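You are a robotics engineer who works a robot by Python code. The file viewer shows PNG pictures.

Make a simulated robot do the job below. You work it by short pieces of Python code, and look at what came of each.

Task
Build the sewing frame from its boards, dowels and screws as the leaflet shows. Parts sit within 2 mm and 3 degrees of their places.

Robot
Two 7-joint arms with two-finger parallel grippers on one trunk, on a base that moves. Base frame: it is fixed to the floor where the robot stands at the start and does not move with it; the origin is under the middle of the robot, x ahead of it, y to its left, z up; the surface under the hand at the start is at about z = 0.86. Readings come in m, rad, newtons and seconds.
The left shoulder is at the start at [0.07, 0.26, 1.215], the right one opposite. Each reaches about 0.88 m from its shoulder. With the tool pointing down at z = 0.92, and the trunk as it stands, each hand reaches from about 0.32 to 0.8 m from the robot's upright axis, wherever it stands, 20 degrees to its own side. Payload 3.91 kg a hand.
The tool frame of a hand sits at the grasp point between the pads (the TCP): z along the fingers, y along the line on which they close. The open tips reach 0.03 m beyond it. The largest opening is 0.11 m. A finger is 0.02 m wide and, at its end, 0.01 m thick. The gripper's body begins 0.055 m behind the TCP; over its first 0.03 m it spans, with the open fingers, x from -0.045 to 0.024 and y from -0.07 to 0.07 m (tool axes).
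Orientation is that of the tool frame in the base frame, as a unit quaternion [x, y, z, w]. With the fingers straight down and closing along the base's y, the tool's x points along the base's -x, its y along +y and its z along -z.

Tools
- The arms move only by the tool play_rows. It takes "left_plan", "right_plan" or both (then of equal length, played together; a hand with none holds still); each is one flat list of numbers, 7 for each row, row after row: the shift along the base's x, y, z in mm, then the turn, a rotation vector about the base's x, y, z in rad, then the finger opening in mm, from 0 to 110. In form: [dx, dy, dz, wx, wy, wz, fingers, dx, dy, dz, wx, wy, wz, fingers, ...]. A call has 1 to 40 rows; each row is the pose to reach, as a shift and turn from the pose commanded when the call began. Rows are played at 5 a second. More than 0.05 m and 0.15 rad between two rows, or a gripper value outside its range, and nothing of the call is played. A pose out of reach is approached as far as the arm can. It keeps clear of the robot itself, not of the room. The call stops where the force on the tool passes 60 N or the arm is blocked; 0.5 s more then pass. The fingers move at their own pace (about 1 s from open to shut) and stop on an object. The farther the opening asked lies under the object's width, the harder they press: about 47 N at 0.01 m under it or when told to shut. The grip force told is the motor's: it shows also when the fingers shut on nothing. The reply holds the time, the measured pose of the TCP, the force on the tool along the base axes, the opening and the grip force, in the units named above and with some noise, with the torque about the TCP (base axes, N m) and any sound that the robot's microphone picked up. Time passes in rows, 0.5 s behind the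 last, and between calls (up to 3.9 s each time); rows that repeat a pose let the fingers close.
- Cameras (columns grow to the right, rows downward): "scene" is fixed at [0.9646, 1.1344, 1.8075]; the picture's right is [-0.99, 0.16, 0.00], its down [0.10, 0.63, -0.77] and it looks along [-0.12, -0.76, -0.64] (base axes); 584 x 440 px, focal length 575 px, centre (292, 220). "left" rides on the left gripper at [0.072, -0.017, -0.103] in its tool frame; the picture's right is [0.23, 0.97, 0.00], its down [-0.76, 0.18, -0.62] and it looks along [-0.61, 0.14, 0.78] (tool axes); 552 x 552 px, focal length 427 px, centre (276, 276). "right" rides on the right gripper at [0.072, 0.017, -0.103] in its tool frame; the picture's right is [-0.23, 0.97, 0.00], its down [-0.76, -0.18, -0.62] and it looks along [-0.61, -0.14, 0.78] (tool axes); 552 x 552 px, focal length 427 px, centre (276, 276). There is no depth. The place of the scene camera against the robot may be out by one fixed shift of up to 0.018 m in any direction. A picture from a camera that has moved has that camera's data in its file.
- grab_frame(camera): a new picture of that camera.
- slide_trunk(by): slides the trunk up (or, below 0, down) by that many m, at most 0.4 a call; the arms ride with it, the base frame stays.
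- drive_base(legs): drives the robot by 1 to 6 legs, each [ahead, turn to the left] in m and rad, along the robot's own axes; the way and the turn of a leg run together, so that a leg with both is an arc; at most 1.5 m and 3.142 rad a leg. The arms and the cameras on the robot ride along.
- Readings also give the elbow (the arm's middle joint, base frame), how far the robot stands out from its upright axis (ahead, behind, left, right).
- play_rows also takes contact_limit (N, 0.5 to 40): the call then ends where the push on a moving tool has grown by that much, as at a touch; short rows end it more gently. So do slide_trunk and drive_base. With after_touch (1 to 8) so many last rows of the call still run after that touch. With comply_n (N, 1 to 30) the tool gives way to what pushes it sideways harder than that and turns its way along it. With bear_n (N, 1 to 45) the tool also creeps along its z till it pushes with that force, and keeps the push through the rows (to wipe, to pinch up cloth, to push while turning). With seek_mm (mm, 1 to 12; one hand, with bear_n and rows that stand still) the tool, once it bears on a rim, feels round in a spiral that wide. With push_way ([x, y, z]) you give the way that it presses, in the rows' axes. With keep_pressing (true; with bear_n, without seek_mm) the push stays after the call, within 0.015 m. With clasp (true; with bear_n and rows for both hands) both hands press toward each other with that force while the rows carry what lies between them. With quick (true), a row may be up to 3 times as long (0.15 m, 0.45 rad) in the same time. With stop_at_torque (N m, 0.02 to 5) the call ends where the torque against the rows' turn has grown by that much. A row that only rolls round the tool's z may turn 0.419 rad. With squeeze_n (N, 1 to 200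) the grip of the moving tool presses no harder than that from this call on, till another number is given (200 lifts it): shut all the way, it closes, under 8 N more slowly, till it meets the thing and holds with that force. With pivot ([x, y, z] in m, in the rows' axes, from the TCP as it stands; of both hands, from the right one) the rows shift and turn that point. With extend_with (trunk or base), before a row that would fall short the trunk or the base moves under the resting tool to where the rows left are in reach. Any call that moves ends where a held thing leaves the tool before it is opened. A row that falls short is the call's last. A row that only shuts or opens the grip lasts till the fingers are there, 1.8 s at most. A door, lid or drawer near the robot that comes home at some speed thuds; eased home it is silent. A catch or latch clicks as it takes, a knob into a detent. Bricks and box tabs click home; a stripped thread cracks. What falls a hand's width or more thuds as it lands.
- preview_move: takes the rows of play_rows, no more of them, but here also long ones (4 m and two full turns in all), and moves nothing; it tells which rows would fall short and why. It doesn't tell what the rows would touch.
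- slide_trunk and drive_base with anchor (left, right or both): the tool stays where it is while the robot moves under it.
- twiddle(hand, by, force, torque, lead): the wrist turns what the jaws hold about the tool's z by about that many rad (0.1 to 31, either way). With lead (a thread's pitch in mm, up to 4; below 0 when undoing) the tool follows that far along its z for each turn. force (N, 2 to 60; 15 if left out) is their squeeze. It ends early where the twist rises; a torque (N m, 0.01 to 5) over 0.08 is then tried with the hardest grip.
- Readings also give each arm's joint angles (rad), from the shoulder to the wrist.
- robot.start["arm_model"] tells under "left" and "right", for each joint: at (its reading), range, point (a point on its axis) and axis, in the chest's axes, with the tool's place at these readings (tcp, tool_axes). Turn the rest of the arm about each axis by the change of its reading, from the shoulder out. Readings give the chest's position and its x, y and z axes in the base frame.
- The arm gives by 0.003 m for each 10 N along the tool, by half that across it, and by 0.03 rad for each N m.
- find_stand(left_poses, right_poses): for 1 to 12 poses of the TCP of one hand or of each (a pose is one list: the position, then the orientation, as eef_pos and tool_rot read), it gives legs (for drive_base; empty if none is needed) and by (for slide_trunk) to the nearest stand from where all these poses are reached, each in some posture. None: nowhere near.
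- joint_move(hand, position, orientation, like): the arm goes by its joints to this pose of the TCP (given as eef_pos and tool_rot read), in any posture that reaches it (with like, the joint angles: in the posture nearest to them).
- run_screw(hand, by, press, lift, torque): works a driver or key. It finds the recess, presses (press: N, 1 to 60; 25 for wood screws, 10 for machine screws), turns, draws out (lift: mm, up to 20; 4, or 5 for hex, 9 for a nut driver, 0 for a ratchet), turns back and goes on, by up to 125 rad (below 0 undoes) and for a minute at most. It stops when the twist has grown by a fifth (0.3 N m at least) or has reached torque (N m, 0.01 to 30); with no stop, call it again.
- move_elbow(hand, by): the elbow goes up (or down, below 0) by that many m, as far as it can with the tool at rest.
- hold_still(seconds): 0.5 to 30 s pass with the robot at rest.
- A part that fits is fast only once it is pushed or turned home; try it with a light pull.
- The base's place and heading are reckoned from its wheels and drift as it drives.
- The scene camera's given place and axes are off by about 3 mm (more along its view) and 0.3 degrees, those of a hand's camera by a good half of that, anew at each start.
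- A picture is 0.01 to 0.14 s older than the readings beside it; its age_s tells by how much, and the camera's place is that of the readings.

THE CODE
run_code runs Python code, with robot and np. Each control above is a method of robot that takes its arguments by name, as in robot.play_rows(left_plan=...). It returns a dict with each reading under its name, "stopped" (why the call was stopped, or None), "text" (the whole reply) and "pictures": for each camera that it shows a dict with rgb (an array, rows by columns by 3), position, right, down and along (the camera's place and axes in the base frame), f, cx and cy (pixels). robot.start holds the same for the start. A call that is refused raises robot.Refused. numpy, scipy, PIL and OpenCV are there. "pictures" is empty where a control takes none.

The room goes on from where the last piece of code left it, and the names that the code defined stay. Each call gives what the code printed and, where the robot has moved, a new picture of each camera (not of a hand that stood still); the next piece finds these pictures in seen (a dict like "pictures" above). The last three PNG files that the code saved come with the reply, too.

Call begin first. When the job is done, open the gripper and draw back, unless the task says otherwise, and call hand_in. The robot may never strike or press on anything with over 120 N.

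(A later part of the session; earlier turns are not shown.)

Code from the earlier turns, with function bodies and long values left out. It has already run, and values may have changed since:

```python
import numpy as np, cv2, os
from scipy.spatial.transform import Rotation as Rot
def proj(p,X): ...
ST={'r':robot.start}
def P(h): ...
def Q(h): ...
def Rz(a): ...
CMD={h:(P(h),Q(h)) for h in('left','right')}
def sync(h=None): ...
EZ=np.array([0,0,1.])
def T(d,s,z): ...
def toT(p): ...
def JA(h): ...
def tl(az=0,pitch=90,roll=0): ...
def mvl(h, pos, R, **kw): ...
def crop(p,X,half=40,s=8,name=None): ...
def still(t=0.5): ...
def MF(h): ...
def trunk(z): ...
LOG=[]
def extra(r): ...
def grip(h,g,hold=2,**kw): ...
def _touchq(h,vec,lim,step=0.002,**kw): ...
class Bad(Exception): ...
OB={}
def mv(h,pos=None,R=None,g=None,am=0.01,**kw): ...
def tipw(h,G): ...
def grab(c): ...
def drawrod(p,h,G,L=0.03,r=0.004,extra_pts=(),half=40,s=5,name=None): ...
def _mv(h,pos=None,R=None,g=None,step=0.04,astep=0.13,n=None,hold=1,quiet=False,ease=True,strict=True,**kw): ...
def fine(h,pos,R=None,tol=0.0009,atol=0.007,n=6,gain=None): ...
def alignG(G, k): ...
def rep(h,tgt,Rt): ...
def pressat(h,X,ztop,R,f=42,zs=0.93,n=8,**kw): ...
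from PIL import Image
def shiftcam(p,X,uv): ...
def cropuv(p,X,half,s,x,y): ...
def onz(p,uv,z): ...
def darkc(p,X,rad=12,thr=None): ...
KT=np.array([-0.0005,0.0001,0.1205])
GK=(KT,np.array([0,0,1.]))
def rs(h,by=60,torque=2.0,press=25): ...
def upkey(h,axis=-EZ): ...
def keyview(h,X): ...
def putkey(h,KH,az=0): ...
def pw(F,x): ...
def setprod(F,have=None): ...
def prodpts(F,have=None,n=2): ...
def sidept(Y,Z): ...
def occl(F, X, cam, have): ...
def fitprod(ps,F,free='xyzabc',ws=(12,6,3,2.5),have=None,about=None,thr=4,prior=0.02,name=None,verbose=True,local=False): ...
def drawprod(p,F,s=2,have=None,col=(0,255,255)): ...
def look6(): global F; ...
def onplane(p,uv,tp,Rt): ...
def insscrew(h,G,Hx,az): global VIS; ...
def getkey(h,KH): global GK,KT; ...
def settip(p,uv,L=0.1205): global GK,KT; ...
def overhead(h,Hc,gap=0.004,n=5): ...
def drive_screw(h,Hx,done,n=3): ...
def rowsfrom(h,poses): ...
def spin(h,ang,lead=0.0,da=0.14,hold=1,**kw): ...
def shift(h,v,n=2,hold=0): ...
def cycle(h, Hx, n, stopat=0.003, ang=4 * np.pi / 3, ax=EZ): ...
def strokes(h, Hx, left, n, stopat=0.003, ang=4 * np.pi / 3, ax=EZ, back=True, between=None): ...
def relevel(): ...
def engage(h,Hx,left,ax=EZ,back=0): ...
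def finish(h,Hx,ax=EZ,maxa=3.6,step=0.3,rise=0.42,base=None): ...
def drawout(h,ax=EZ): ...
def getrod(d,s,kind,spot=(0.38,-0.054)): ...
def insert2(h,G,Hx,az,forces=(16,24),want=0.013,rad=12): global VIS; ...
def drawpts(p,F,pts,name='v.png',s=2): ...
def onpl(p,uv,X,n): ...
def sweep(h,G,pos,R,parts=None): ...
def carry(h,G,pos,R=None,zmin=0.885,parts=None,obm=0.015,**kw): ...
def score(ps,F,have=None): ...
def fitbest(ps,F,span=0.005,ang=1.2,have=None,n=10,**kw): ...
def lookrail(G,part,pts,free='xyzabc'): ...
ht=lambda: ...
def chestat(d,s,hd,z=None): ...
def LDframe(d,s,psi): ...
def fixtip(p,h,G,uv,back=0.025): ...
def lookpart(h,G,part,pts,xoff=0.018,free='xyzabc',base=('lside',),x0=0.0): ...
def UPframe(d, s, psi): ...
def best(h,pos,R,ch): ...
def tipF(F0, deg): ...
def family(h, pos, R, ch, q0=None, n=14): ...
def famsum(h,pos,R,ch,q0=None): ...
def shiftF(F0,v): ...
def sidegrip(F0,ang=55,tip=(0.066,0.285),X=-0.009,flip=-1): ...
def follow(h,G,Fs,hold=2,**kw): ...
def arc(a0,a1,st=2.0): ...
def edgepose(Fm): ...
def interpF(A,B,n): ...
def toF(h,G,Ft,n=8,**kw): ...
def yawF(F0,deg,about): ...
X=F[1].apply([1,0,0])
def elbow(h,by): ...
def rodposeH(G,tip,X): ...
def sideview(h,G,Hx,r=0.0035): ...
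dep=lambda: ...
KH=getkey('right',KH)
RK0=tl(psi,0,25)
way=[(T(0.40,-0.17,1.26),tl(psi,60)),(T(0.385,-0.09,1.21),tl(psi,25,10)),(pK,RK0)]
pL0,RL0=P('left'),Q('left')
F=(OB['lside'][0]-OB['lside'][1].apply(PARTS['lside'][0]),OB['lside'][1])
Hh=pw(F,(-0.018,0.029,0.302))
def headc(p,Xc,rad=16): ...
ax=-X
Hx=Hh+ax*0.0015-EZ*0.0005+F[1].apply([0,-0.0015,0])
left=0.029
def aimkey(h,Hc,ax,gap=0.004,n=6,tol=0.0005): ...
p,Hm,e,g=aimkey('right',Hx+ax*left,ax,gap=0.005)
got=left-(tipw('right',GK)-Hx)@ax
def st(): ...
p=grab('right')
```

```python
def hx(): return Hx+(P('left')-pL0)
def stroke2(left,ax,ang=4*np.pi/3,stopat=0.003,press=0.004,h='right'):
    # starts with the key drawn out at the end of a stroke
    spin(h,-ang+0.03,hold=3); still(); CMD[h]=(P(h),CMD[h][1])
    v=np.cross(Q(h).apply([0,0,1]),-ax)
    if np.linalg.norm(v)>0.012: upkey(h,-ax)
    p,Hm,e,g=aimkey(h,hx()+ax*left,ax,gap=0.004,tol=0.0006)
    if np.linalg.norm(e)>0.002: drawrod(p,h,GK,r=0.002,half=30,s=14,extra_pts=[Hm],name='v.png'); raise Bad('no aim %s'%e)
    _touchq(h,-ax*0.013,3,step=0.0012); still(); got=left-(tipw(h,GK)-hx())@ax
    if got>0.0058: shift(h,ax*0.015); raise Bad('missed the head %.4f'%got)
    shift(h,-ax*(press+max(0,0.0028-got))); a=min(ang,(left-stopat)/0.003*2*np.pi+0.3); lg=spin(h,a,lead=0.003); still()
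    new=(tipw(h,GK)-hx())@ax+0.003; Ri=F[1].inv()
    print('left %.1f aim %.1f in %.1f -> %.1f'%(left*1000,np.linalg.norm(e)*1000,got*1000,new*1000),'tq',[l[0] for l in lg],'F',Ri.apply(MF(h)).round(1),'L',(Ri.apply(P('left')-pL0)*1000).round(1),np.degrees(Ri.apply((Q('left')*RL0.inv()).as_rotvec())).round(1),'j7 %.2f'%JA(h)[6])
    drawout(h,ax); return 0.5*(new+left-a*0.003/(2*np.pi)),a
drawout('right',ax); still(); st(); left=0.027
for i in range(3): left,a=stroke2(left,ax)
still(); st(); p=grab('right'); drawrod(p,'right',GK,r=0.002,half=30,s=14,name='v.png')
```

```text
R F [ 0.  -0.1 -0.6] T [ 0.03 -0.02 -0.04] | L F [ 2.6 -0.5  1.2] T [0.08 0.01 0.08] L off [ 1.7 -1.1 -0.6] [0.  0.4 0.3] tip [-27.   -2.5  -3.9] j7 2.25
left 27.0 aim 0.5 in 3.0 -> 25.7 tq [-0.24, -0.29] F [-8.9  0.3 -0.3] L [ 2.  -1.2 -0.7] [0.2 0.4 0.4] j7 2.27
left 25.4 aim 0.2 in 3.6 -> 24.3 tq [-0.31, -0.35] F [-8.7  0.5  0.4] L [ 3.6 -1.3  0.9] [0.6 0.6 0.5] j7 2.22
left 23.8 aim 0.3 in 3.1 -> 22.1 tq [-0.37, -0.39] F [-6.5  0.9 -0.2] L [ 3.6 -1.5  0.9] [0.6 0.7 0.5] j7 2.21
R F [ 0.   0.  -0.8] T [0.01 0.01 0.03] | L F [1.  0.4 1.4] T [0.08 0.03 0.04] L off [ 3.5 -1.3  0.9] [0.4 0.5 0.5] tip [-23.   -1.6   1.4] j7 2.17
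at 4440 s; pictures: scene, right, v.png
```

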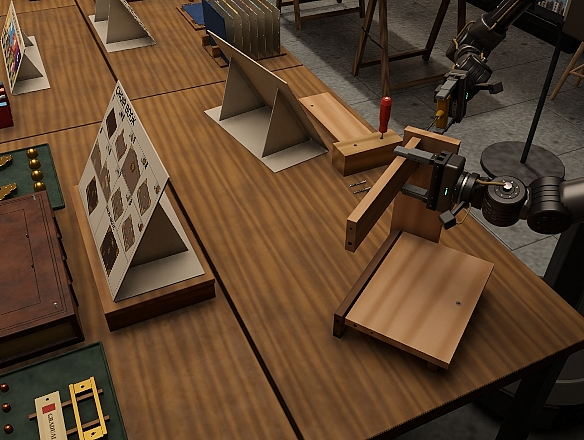

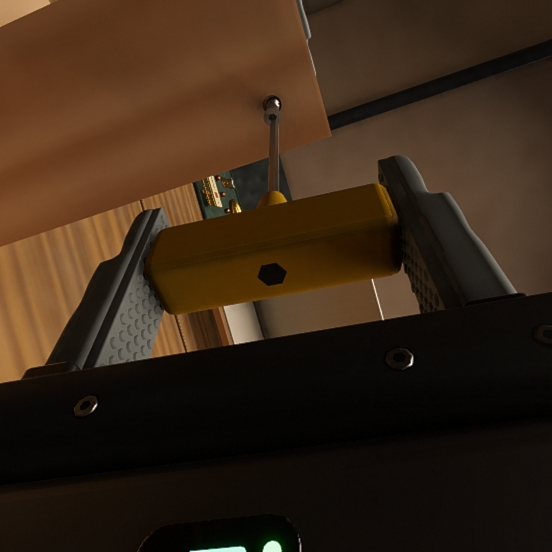

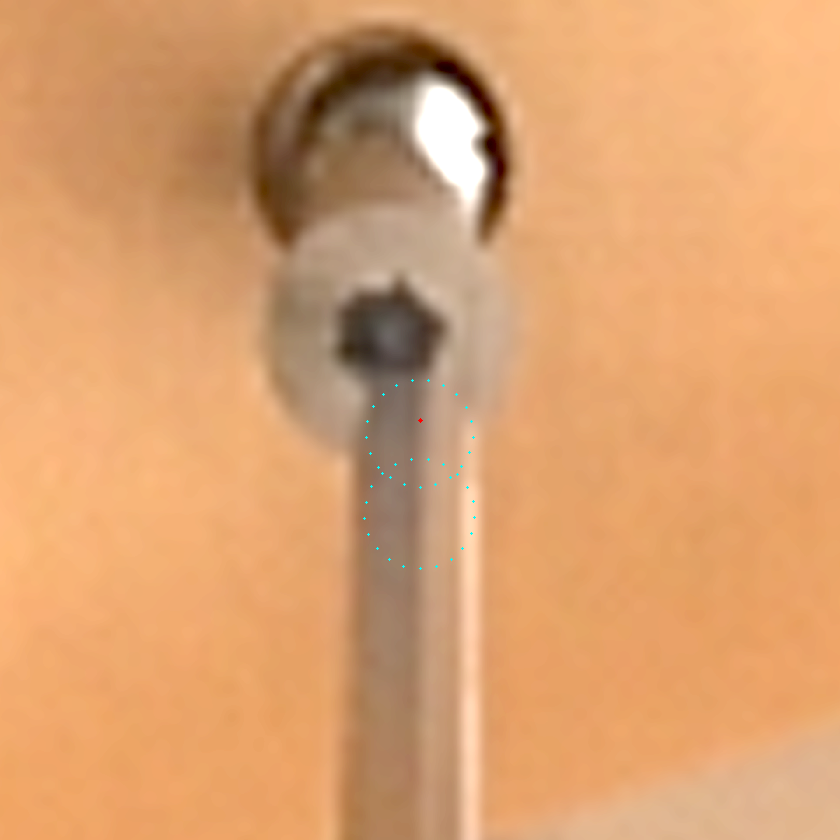

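```python
def relevel2(force=False):
    sync('left'); d=P('left')-pL0; w=(Q('left')*RL0.inv()).as_rotvec()
    if force or np.linalg.norm(w[:2])>np.radians(0.6) or abs(d[2])>0.0012:
        wt=np.r_[w[:2],0]; tgt=P('left')-np.cross(wt,EZ*0.285); tgt[2]=pL0[2]-0.0003
        _mv('left',tgt,Rot.from_rotvec([0,0,w[2]])*RL0,n=3,hold=3,quiet=True); still(); sync('left')
        print('  relevel',(F[1].inv().apply(P('left')-pL0)*1000).round(1),np.degrees(F[1].inv().apply((Q('left')*RL0.inv()).as_rotvec())).round(1),F[1].inv().apply(MF('left')).round(1))
def safe_relevel():
    d=P('left')-pL0; w=(Q('left')*RL0.inv()).as_rotvec()
    if np.linalg.norm(w[:2])>np.radians(0.6) or abs(d[2])>0.0012:
        shift('right',ax*0.008,n=2); relevel2()
for i in range(5):
    safe_relevel(); left,a=stroke2(left,ax)
still(); st(); p=grab('right'); drawrod(p,'right',GK,r=0.002,half=30,s=14,name='v.png')
```

```text
relevel [ 2.6 -0.9  0.4] [-0.3  0.4  0.6] [ 4.1 -3.9  3.1]
left 22.0 aim 0.3 in 3.6 -> 18.5 tq [-0.44, -0.42] F [-10.3   0.1  -1.2] L [ 3.1 -1.1  0.5] [0.7 0.6 0.5] j7 2.15
left 19.2 aim 0.4 in 1.9 -> 17.4 tq [-0.51, -0.54] F [-6.4  0.6 -1.4] L [ 3.7 -1.4 -1.3] [0.5 0.5 0.6] j7 2.12
  relevel [ 3.2 -1.4 -0.3] [0.1 0.2 0.4] [ 4.4 -0.2 -1. ]
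left 17.3 aim 0.3 in -1.6 -> 17.3 tq [-0.55, -0.62] F [-9.4 -0.1 -1.5] L [ 3.8 -1.6 -0.4] [1.1 0.6 0.5] j7 2.06
  relevel [ 1.3 -0.9  0.5] [0.1 0.3 0.2] [ 4.2 -2.5 -2.3]
left 16.3 aim 0.4 in 3.0 -> 14.0 tq [-0.62, -0.66] F [-8.6 -0.3 -2. ] L [ 1.7 -0.9  0.4] [1.  0.5 0.1] j7 2.01
left 14.2 aim 0.5 in 3.2 -> 12.4 tq [-0.71, -0.71] F [-4.7  1.9 -2.6] L [ 1.4 -0.9  0.4] [0.9 0.4 0.1] j7 1.99
R F [ 0.1 -0.2 -1.1] T [ 0.01 -0.03  0.01] | L F [ 3.5 -0.2 -0.4] T [ 0.1   0.02 -0.05] L off [ 1.1 -0.8  0.3] [0.4 0.4 0.1] tip [-16.4   0.3   2.1] j7 1.98
at 4572 s; pictures: scene, right, v.png
```

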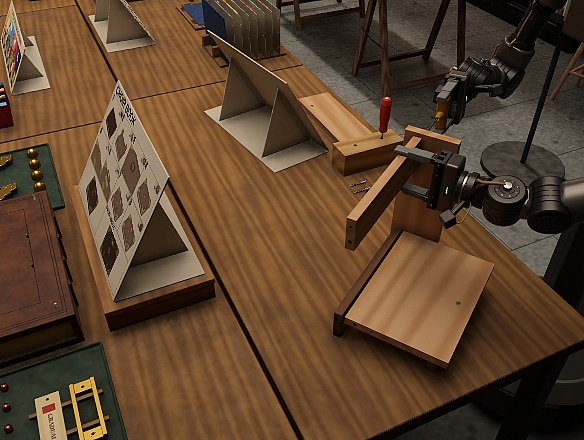

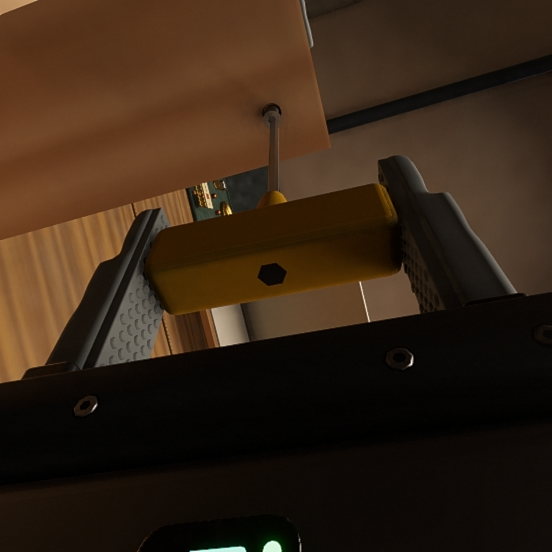

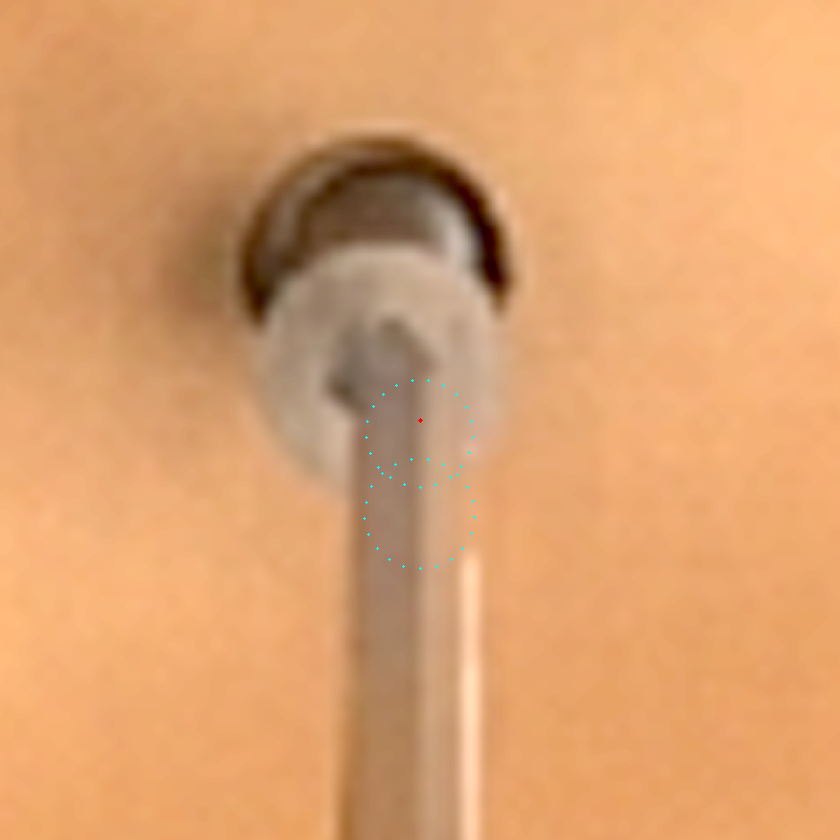

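```python
print(JA('right').round(2),toT(ST['r']['right_elbow']).round(2))
if JA('right')[4]>1.15:
    shift('right',ax*0.015,n=2); elbow('right',-0.06); CMD['right']=(P('right'),Q('right'))
for i in range(4):
    safe_relevel(); left,a=stroke2(left,ax,press=0.005)
still(); st(); print(JA('right').round(2)); p=grab('right'); drawrod(p,'right',GK,r=0.002,half=30,s=14,name='v.png')
```

```text
[ 0.12  0.2  -0.41  2.03 -0.26 -0.42  1.98] [ 0.02 -0.29  1.05]
left 12.3 aim 0.4 in 0.4 -> 10.1 tq [-0.79, -0.83] F [-9.6  0.3 -1.9] L [ 1.7 -1.6  1.1] [0.9 0.5 0.2] j7 1.94
left 10.2 aim 0.2 in 2.7 -> 7.3 tq [-0.81, -0.86] F [-11.2  -0.3  -1.1] L [ 2.1 -1.7  1. ] [0.8 0.5 0.4] j7 1.90
left 7.7 aim 0.3 in -0.1 -> 6.5 tq [-0.89, -0.88] F [-10.6   0.2  -1.1] L [ 3.7 -1.9 -0.1] [1.  0.5 0.6] j7 1.86
  relevel [ 1.7 -0.4 -0.5] [0.1 0.3 0.2] [ 2.6 -4.2  0. ]
left 6.1 aim 0.5 in 1.5 -> 8.5 tq [-0.03, -0.02] F [-11.4  -1.4   0.6] L [ 3.  -1.2 -0.3] [0.1 0.5 0.4] j7 1.84
R F [-0.  -0.2 -0.9] T [-0.    0.02  0.02] | L F [ 2.6 -2.4 -1. ] T [0.05 0.09 0.09] L off [ 2.5 -1.6 -0.3] [0.1 0.4 0.3] tip [-11.    0.1   2.8] j7 1.83
[ 0.07 -0.01 -0.15  2.01 -0.54 -0.44  1.83]
at 4671 s; pictures: scene, right, v.png
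```

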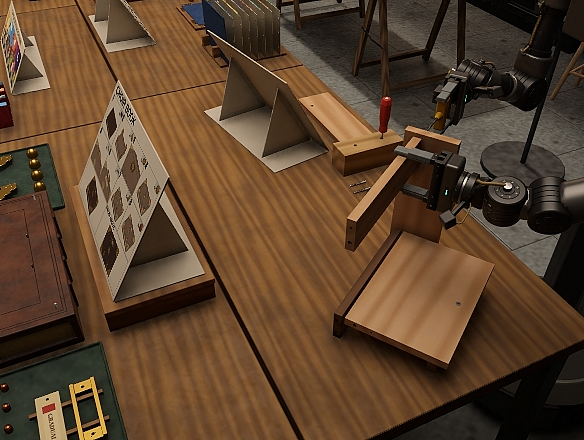

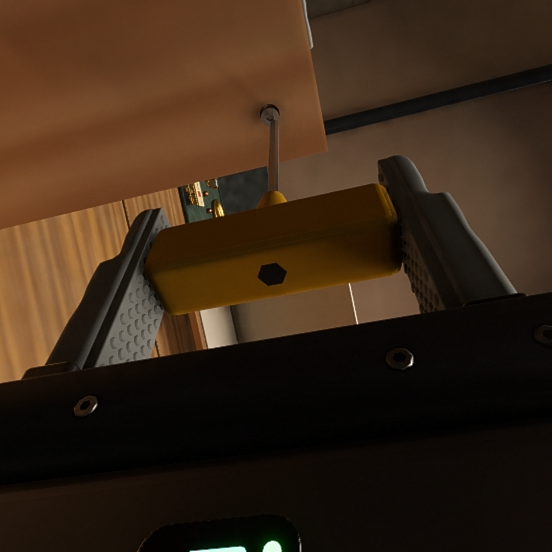

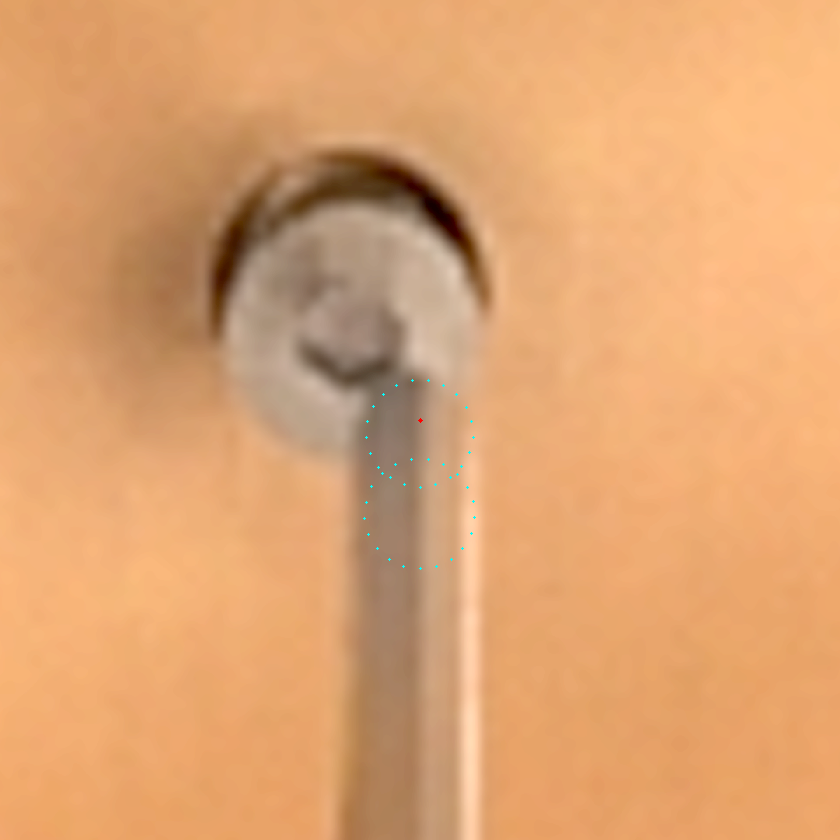

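```python
left=0.0056
shift('right',ax*0.015,n=2); elbow('right',0.08); CMD['right']=(P('right'),Q('right')); upkey('right',X)
spin('right',-4*np.pi/3-0.35,hold=3); still(); CMD['right']=(P('right'),CMD['right'][1]); upkey('right',X)
p,Hm,e,g=aimkey('right',hx()+ax*left,ax,gap=0.014,n=2); p=grab('right'); st()
def sockview(p,Hc,ax,name='v.png'):
    uv=headc(p,Hc); Hm=onpl(p,uv,Hc,ax); s=24; im=crop(p,Hm,16,s); im=np.clip(255*(im/np.percentile(im,99))**0.8,0,255).astype(np.uint8).copy(); u0=proj(p,Hm)-16
    for k in range(6):
        v=p['tool'][1].apply(Rz(60*k).apply([0,1,0])); cv2.circle(im,tuple(int(t) for t in (proj(p,Hm+v*0.0024)-u0)*s),3,(0,255,255),-1)
    cv2.circle(im,tuple(int(t) for t in (proj(p,Hm)-u0)*s),3,(0,255,0),-1); Image.fromarray(im).save(name); return Hm
Hm=sockview(p,hx()+ax*left,ax)
```

```text
elbow [ 0.43  0.56 -1.07  2.06  0.35 -0.43  2.12] [ 0.1  -0.4   1.12] None 
R F [-0.1 -0.4 -0.9] T [0.01 0.03 0.  ] | L F [ 2.2 -1.7 -1.3] T [0.11 0.07 0.04] L off [ 1.4 -1.1  0.5] [0.2 0.4 0.3] tip [-18.2   0.3   3.3] j7 -2.31
at 4688 s; pictures: scene, right, v.png
```

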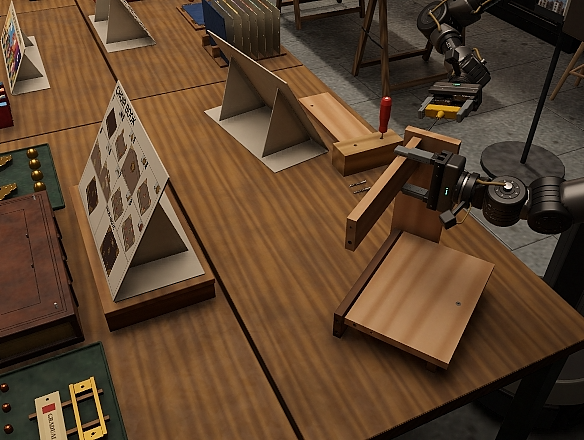

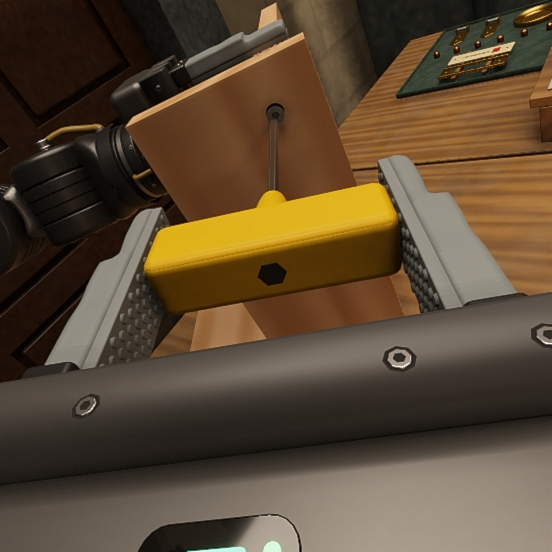

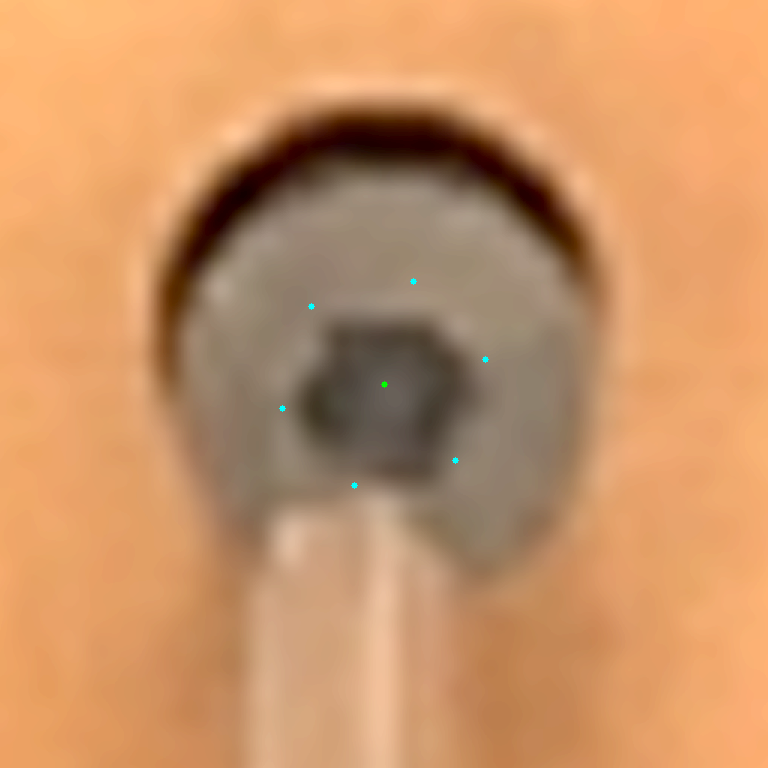

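```python
headc_raw=headc
def headc(p,Xc,rad=16): return headc_raw(p,Xc,rad)+np.array([0.6,0.6])
def enter(h,left,ax,press=0.005):
    for tr in range(4):
        still(); CMD[h]=(P(h),CMD[h][1])
        p,Hm,e,g=aimkey(h,hx()+ax*left,ax,gap=0.0045,tol=0.0005)
        _touchq(h,-ax*0.013,3.5,step=0.001); still(); got=left-(tipw(h,GK)-hx())@ax
        p=grab(h); dv=(headc(p,p['tool'][0]+p['tool'][1].apply(KT-[0,0,0.0015]))-proj(p,p['tool'][0]+p['tool'][1].apply(KT))); print('aim %.1f in %.1f'%(np.linalg.norm(e)*1000,got*1000),'head-tip px',dv.round(1))
        if 0.0019<got<0.006: shift(h,-ax*press,hold=1); return True
        shift(h,ax*(0.0045+max(got,0)),hold=1); spin(h,0.15 if tr%2==0 else -0.3,hold=2)
    return False
spin('right',0.15,hold=2)
if enter('right',left,ax):
    for k in range(3): lg=spin('right',4*np.pi/9,lead=0.003,hold=2); still(); st()
p=grab('right'); drawrod(p,'right',GK,r=0.002,half=30,s=14,name='v.png')
```

```text
aim 0.0 in 2.9 head-tip px [-0.4  1.6]
R F [-7.2  1.5 -2.8] T [-0.82  0.24  0.19] | L F [ 5.2 -2.5 -1.1] T [ 0.49  0.09 -0.04] L off [ 2.1 -1.4  0.4] [1.  0.6 0.4] tip [ 0.8 -0.6  0.2] j7 -0.81
R F [-8.   0.  -2.7] T [-0.97  0.28  0.07] | L F [ 5.8 -2.4 -1.3] T [0.49 0.09 0.  ] L off [ 2.2 -1.3  0.4] [1.  0.6 0.4] tip [ 0.6  1.8 -0.6] j7 0.53
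R F [-10.5   1.2  -1.3] T [-0.93  0.09  0.17] | L F [ 6.6 -2.9 -1.6] T [ 0.53  0.12 -0.07] L off [ 2.1 -1.7  0.8] [1.  0.6 0.4] tip [2.2 0.6 2.8] j7 1.86
at 4709 s; pictures: scene, right, v.png
```

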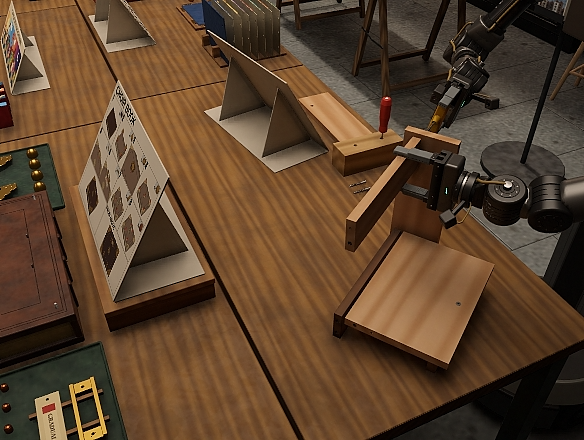

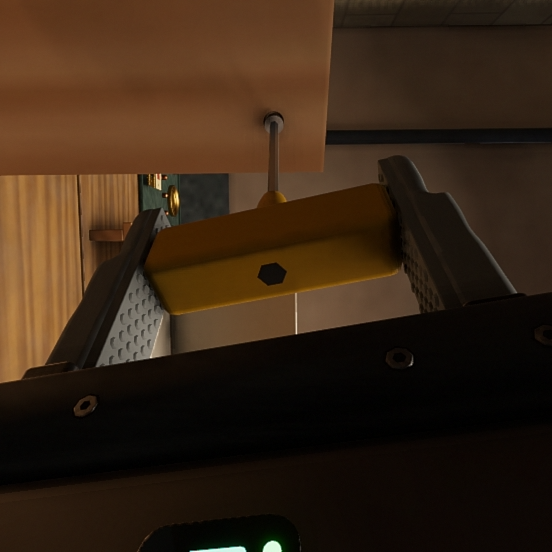

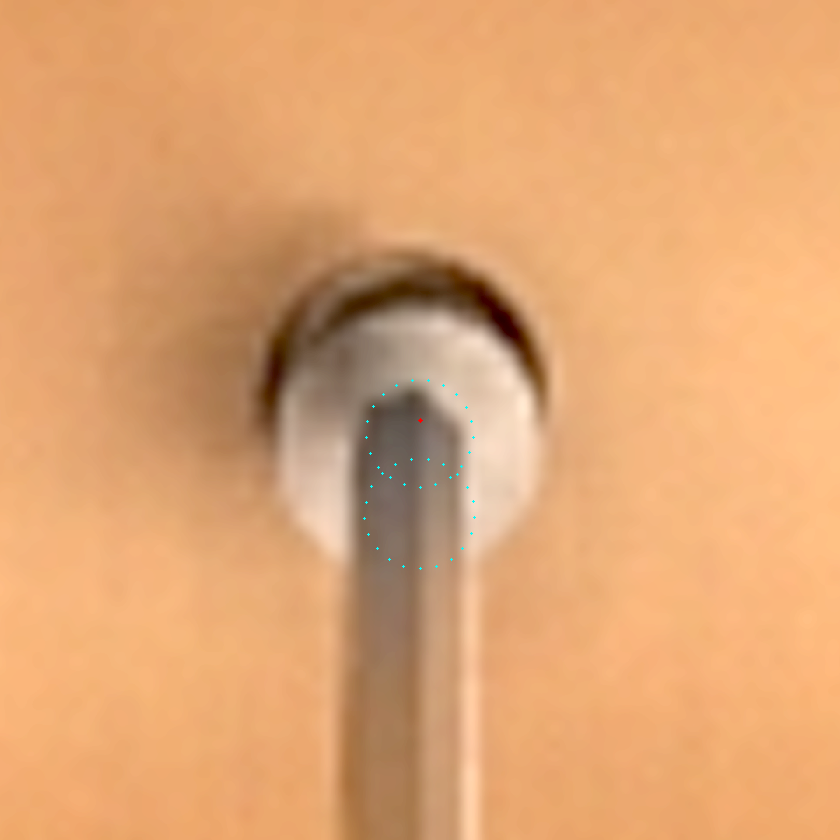

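```python
left=0.0037
def nextfinish(left,base,maxa=4.15):
    drawout('right',ax); safe_relevel(); spin('right',-4*np.pi/3-0.03,hold=3); still(); CMD['right']=(P('right'),CMD['right'][1]); upkey('right',X)
    assert enter('right',left,ax)
    tq=[]; a=0
    while a<maxa:
        st_=0.42 if (not tq or tq[-1]<base+0.13) else 0.1
        st_=min(st_,4*np.pi/3-a)
        if st_<0.01: break
        lg=spin('right',st_,lead=0.003,hold=1,da=0.11); a+=st_; tq.append(-lg[-1][0])
        if tq[-1]>base+0.45: print('seated',tq); st(); return True,a
    print(tq); st(); return False,a
ok,a=nextfinish(left,1.0); left-=a*0.003/(2*np.pi)
p=grab('right'); drawrod(p,'right',GK,r=0.002,half=30,s=14,name='v.png')
```

```text
aim 0.2 in 4.6 head-tip px [-0.4  2.1]
[0.95, 0.99, 0.95, 0.98, 1.04, 1.02, 1.05, 1.05, 1.02, 1.05]
R F [-11.    1.   -0.2] T [-1.05  0.01  0.08] | L F [ 6. -2. -2.] T [ 0.62  0.16 -0.02] L off [ 4.  -1.3 -1. ] [0.9 0.5 0.5] tip [4.3 0.6 0.6] j7 1.76
at 4740 s; pictures: scene, right, v.png
```

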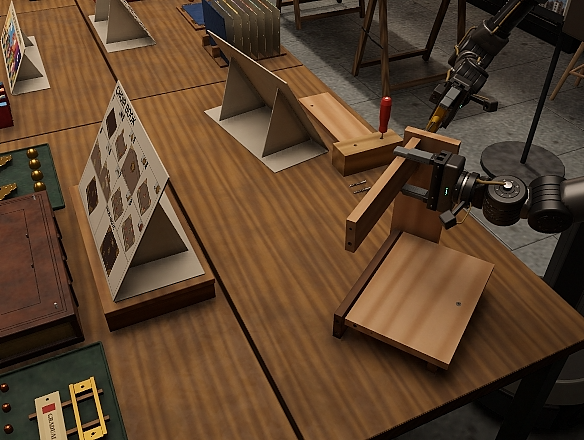

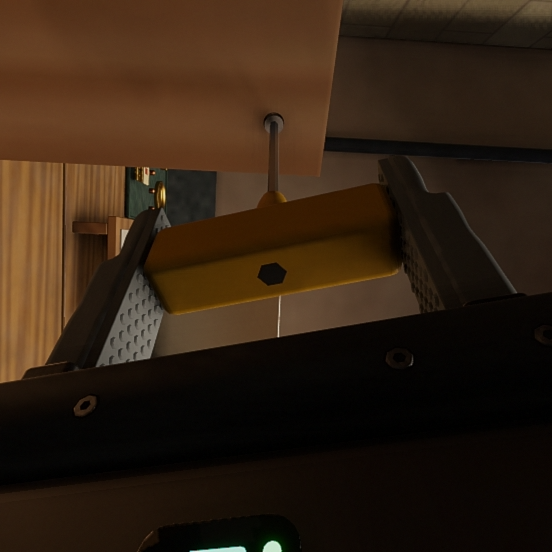

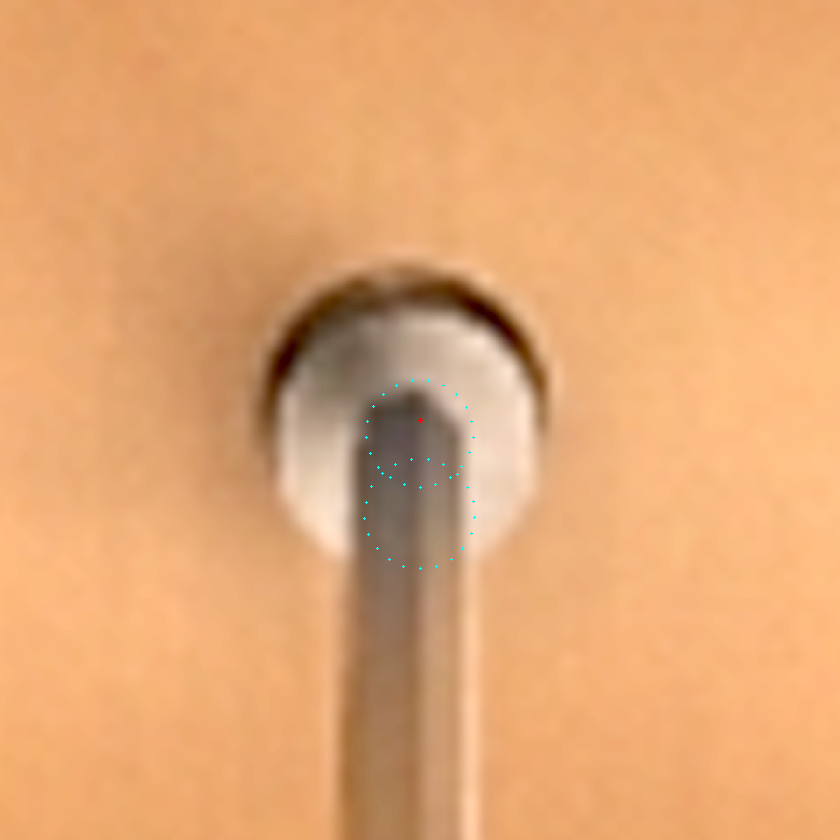

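```python
left=0.002
ok,a=nextfinish(left,1.05); left-=a*0.003/(2*np.pi)
p=grab('right'); drawrod(p,'right',GK,r=0.002,half=30,s=14,name='v.png')
```

```text
aim 0.4 in 0.2 head-tip px [-0.2  0.3]
aim 0.4 in -0.6 head-tip px [ 1.6 -2.2]
aim 0.3 in 1.0 head-tip px [-0.4  1.8]
aim 0.2 in 2.6 head-tip px [-0.4  2.1]
seated [1.06, 1.06, 1.07, 1.09, 1.1, 1.07, 1.13, 1.24, 1.39, 1.77]
R F [-7.1 -0.7  0.5] T [-1.77 -0.1  -0.05] | L F [4.2 1.2 0.6] T [1.02 0.08 0.1 ] L off [ 5.2 -1.6 -0.8] [0.8 0.5 0.4] tip [5.5 1.2 0.1] j7 1.03
at 4802 s; pictures: scene, right, v.png
```

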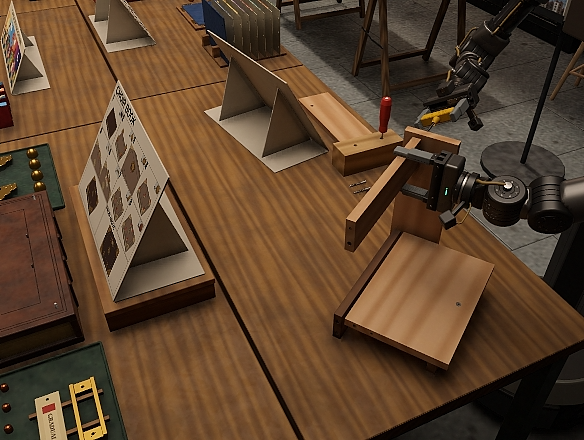

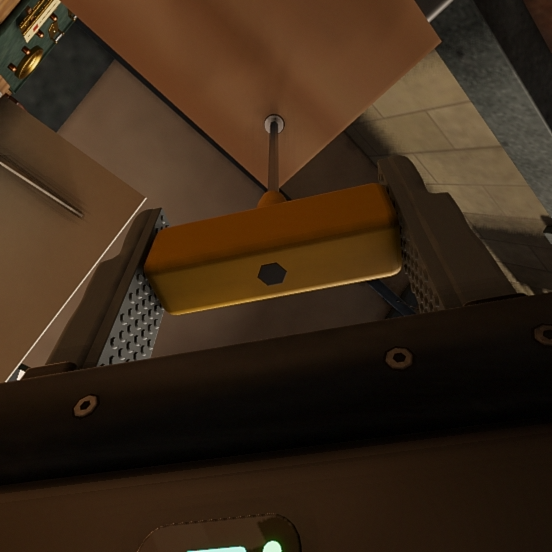

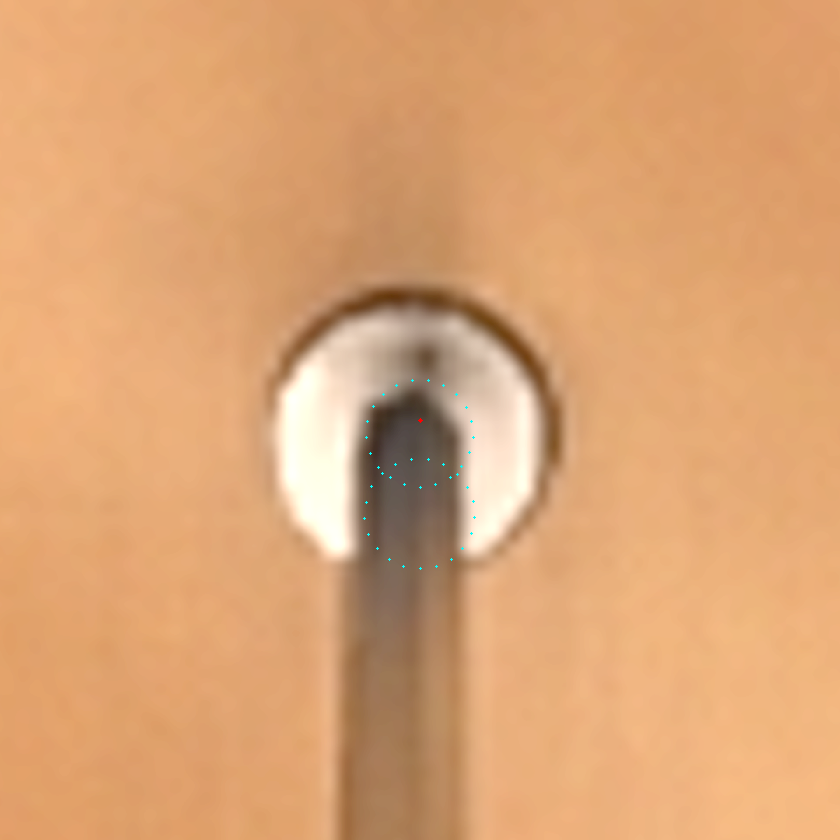

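```python
print([ (l['t'],extra(l)) for l in LOG[-400:] if 'text' in l and extra(l) and 'as much as was asked' not in extra(l)][-8:])
spin('right',-0.1,hold=1); still(); st(); drawout('right',ax); shift('right',ax*0.04,n=3,hold=1); still(); sync('right'); OB.pop('screw',None)
relevel2(True); grip('left',100,hold=3); still(); sync('left')
_mv('left',CMD['left'][0]+F[1].apply([0,0.14,0]),step=0.025,quiet=True,hold=2)
a_=(RK0.inv()*CMD['right'][1]).as_rotvec()[2]; a_=a_ if a_>-0.5 else a_+2*np.pi; print('roll back',a_); spin('right',-a_,hold=2); still(); sync('right'); print(JA('right').round(2))
l1=grab('left'); r1=grab('right'); F=fitbest([l1,r1],F,span=0.004,ang=0.8,n=6,name='v.png'); setprod(F)
```

```text
[]
R F [-7.9 -1.3 -0.1] T [ 0.02 -0.09 -0.06] | L F [ 4.8 -0.6 -0.1] T [ 0.33  0.1  -0.09] L off [ 5.3 -1.  -0.8] [0.6 0.5 0.3] tip [7.  1.3 1.3] j7 0.98
  relevel [3.3 1.5 0. ] [ 0.4  0.3 -0. ] [ 3.8 -6.1  0.6]
roll back 3.181400588376262
[ 0.43  0.6  -1.1   2.09  0.4  -0.44 -2.18]
fit {'x': -0.1, 'y': 0.1, 'c': 0.0} n 282 med 0.49 inl 0.85
scores [165, 164, 164, 164, 163, 163] origin [0.5623 0.0422 0.86  ] az 125.60
at 4822 s; pictures: scene, right, left, v.png
```

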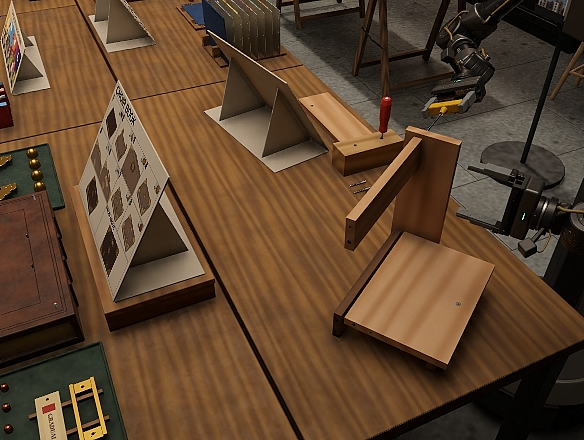

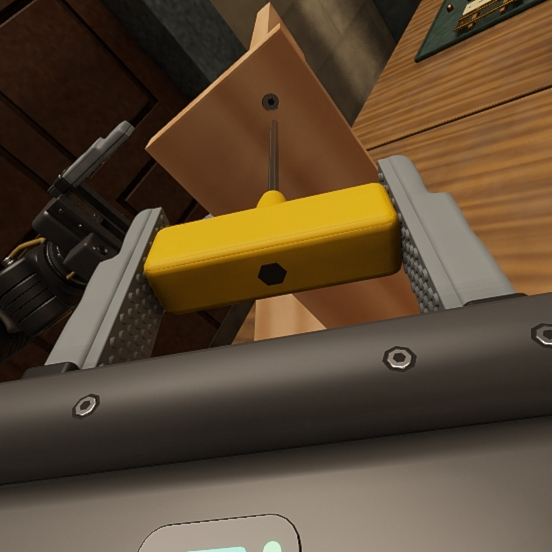

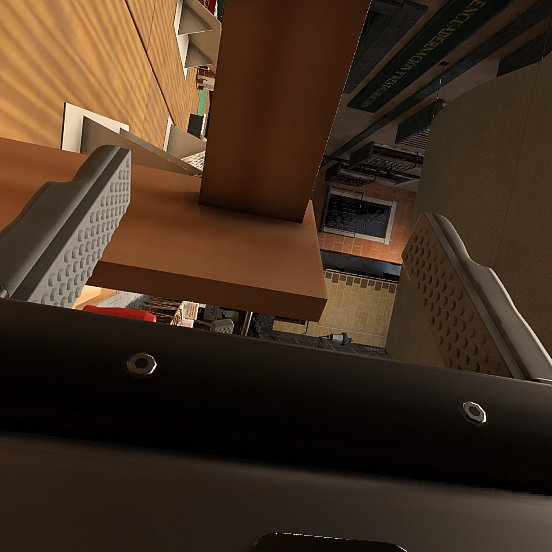

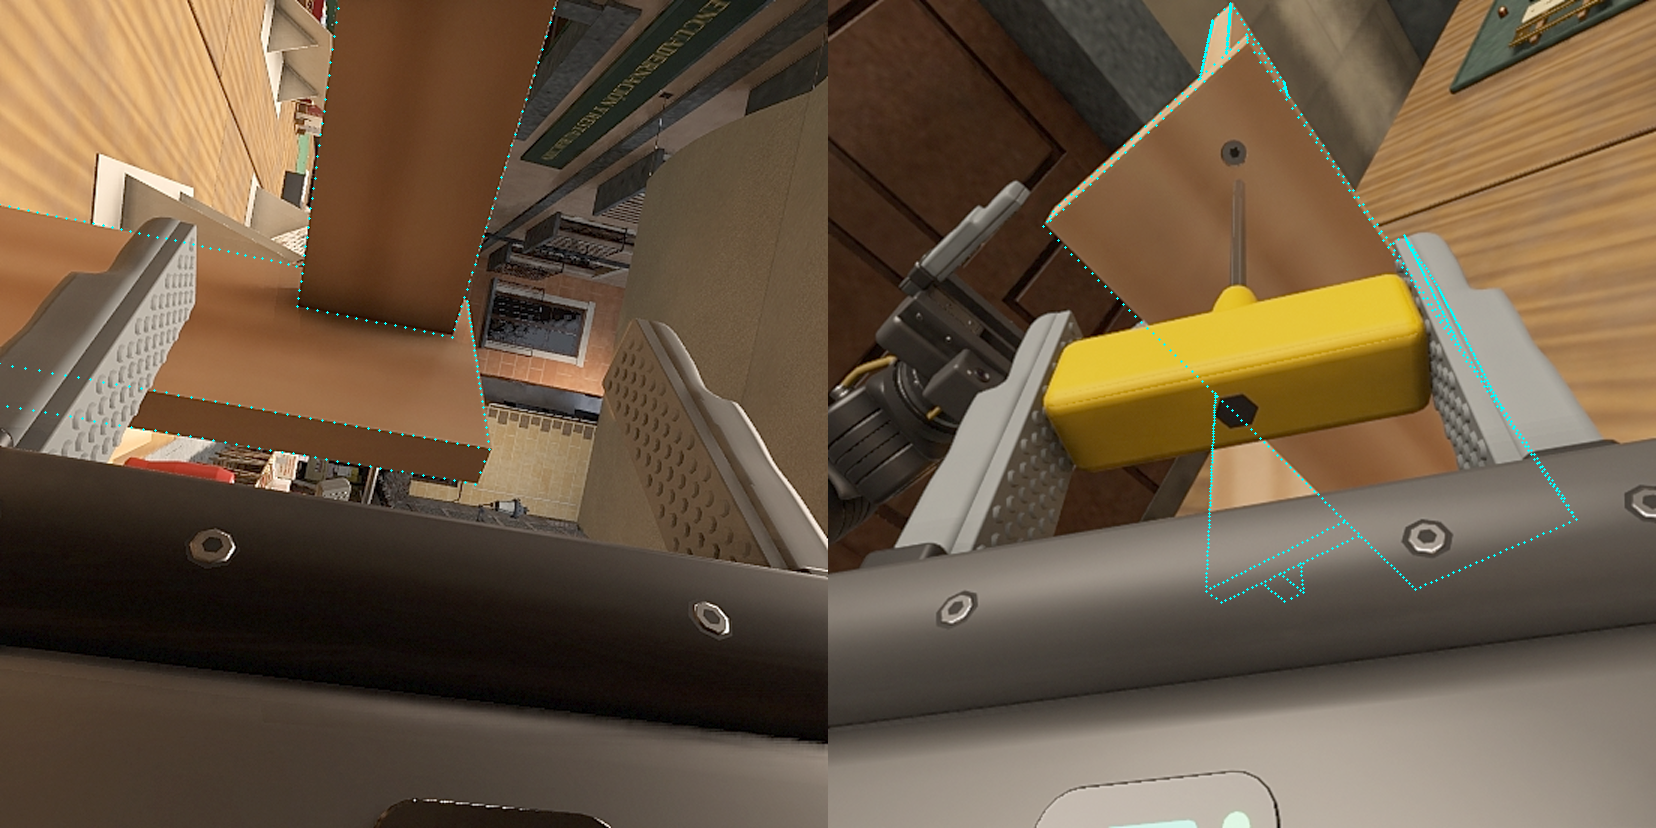

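```python
elbow('right',0.09)
for pos,R in [way[1],way[0],(T(0.475,-0.297,1.26),tl(0,90))]:
    mvl('right',pos,R,quiet=True,step=0.03,astep=0.1); print(JA('right').round(2))
mv('left',CMD['left'][0]+EZ*0.08,quiet=True)
trunk(1.32)
KH=putkey('right',KH); print(toT(KH))
```

```text
elbow [ 0.93  0.64 -1.88  2.08  0.96 -0.5  -2.06] [ 0.19 -0.43  1.22] None 
[ 1.55  0.8  -2.05  2.35  0.08 -0.91 -1.41]
[ 2.15  0.7  -2.16  2.17 -0.79 -0.11 -0.79]
[ 2.08  0.5  -2.26  1.4  -1.23  0.51 -0.74]
hole off [ 0.1 -0.8  0. ] aim [ 0.5 -0.5  0. ]
depth 61.3 [-1.05 -0.11  0.21]
[ 0.4776 -0.2979  0.93  ]
at 4849 s; pictures: scene, right, left, v.png
```

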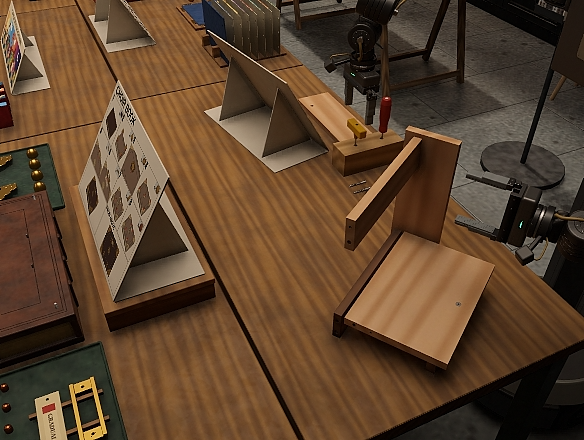

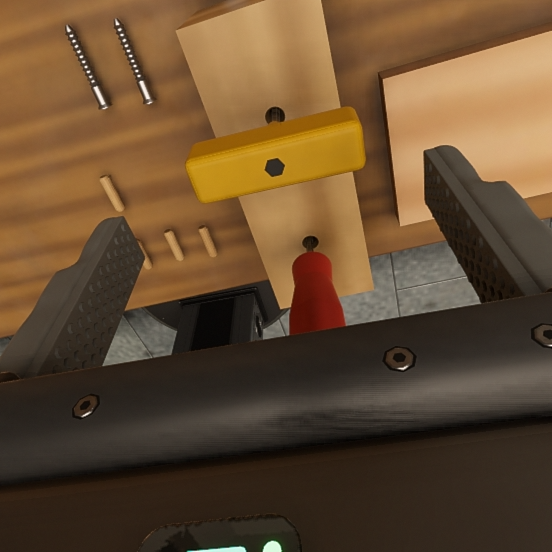

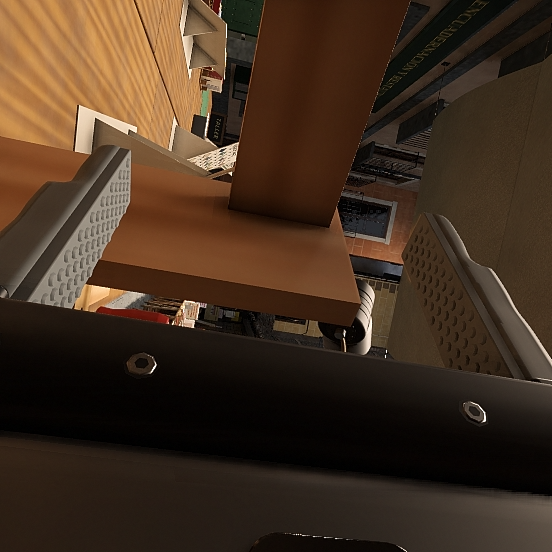

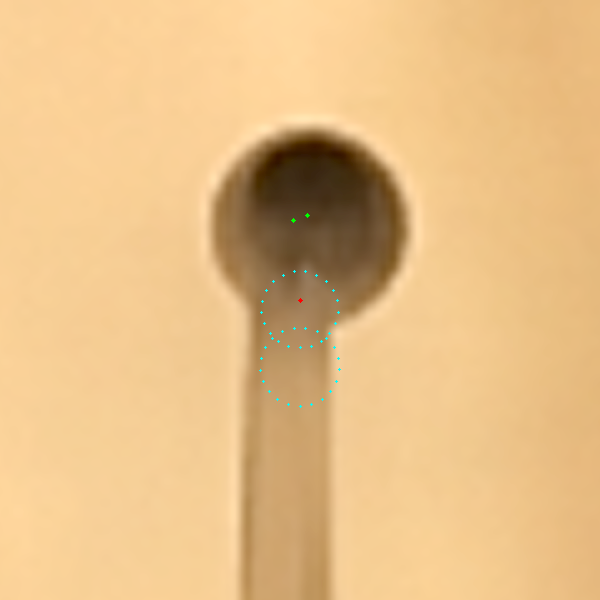

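```python
mv('right',CMD['right'][0]+EZ*0.10,quiet=True,g=100)
trunk(1.42)
for pos,R in [(T(0.38,-0.25,1.29),tl(50,55)),(T(0.29,-0.28,1.25),tl(55,5))]:
    mvl('right',pos,R,quiet=True); print(JA('right').round(2))
pg,Rg=sidegrip(F,42); zt=Rg.apply([0,0,1])
mvl('left',pg-zt*0.10,Rg,g=50,quiet=True,hold=3); print(JA('left').round(2))
l1=grab('left'); r1=grab('right'); F=fitprod([l1,r1],F,'xyc',ws=(6,4,2.5),prior=0.1,about=pw(F,(0,0.05,0.3)),name='v.png'); setprod(F)
pg,Rg=sidegrip(F,42)
r=_touchq('left',pg-CMD['left'][0],4,step=0.004); still(); print(r['stopped'],MF('left').round(1)); assert not r['stopped']
print(fine('left',pg,Rg,tol=0.001,atol=0.006,n=4))
```

```text
[ 2.12  1.07 -1.99  2.15 -0.89  0.11 -1.3 ]
[ 1.58  1.58 -2.22  2.27  0.28  0.31 -2.03]
[ 1.59  0.71 -1.53  1.89 -0.9  -0.14  1.77]
fit {'x': -1.1, 'y': 1.2, 'c': 0.1} n 390 med 0.37 inl 0.89
None [ 0.4 -0.1  0.2]
[ 0.5 -0.3 -0.1]
at 4873 s; pictures: scene, right, left, v.png
```

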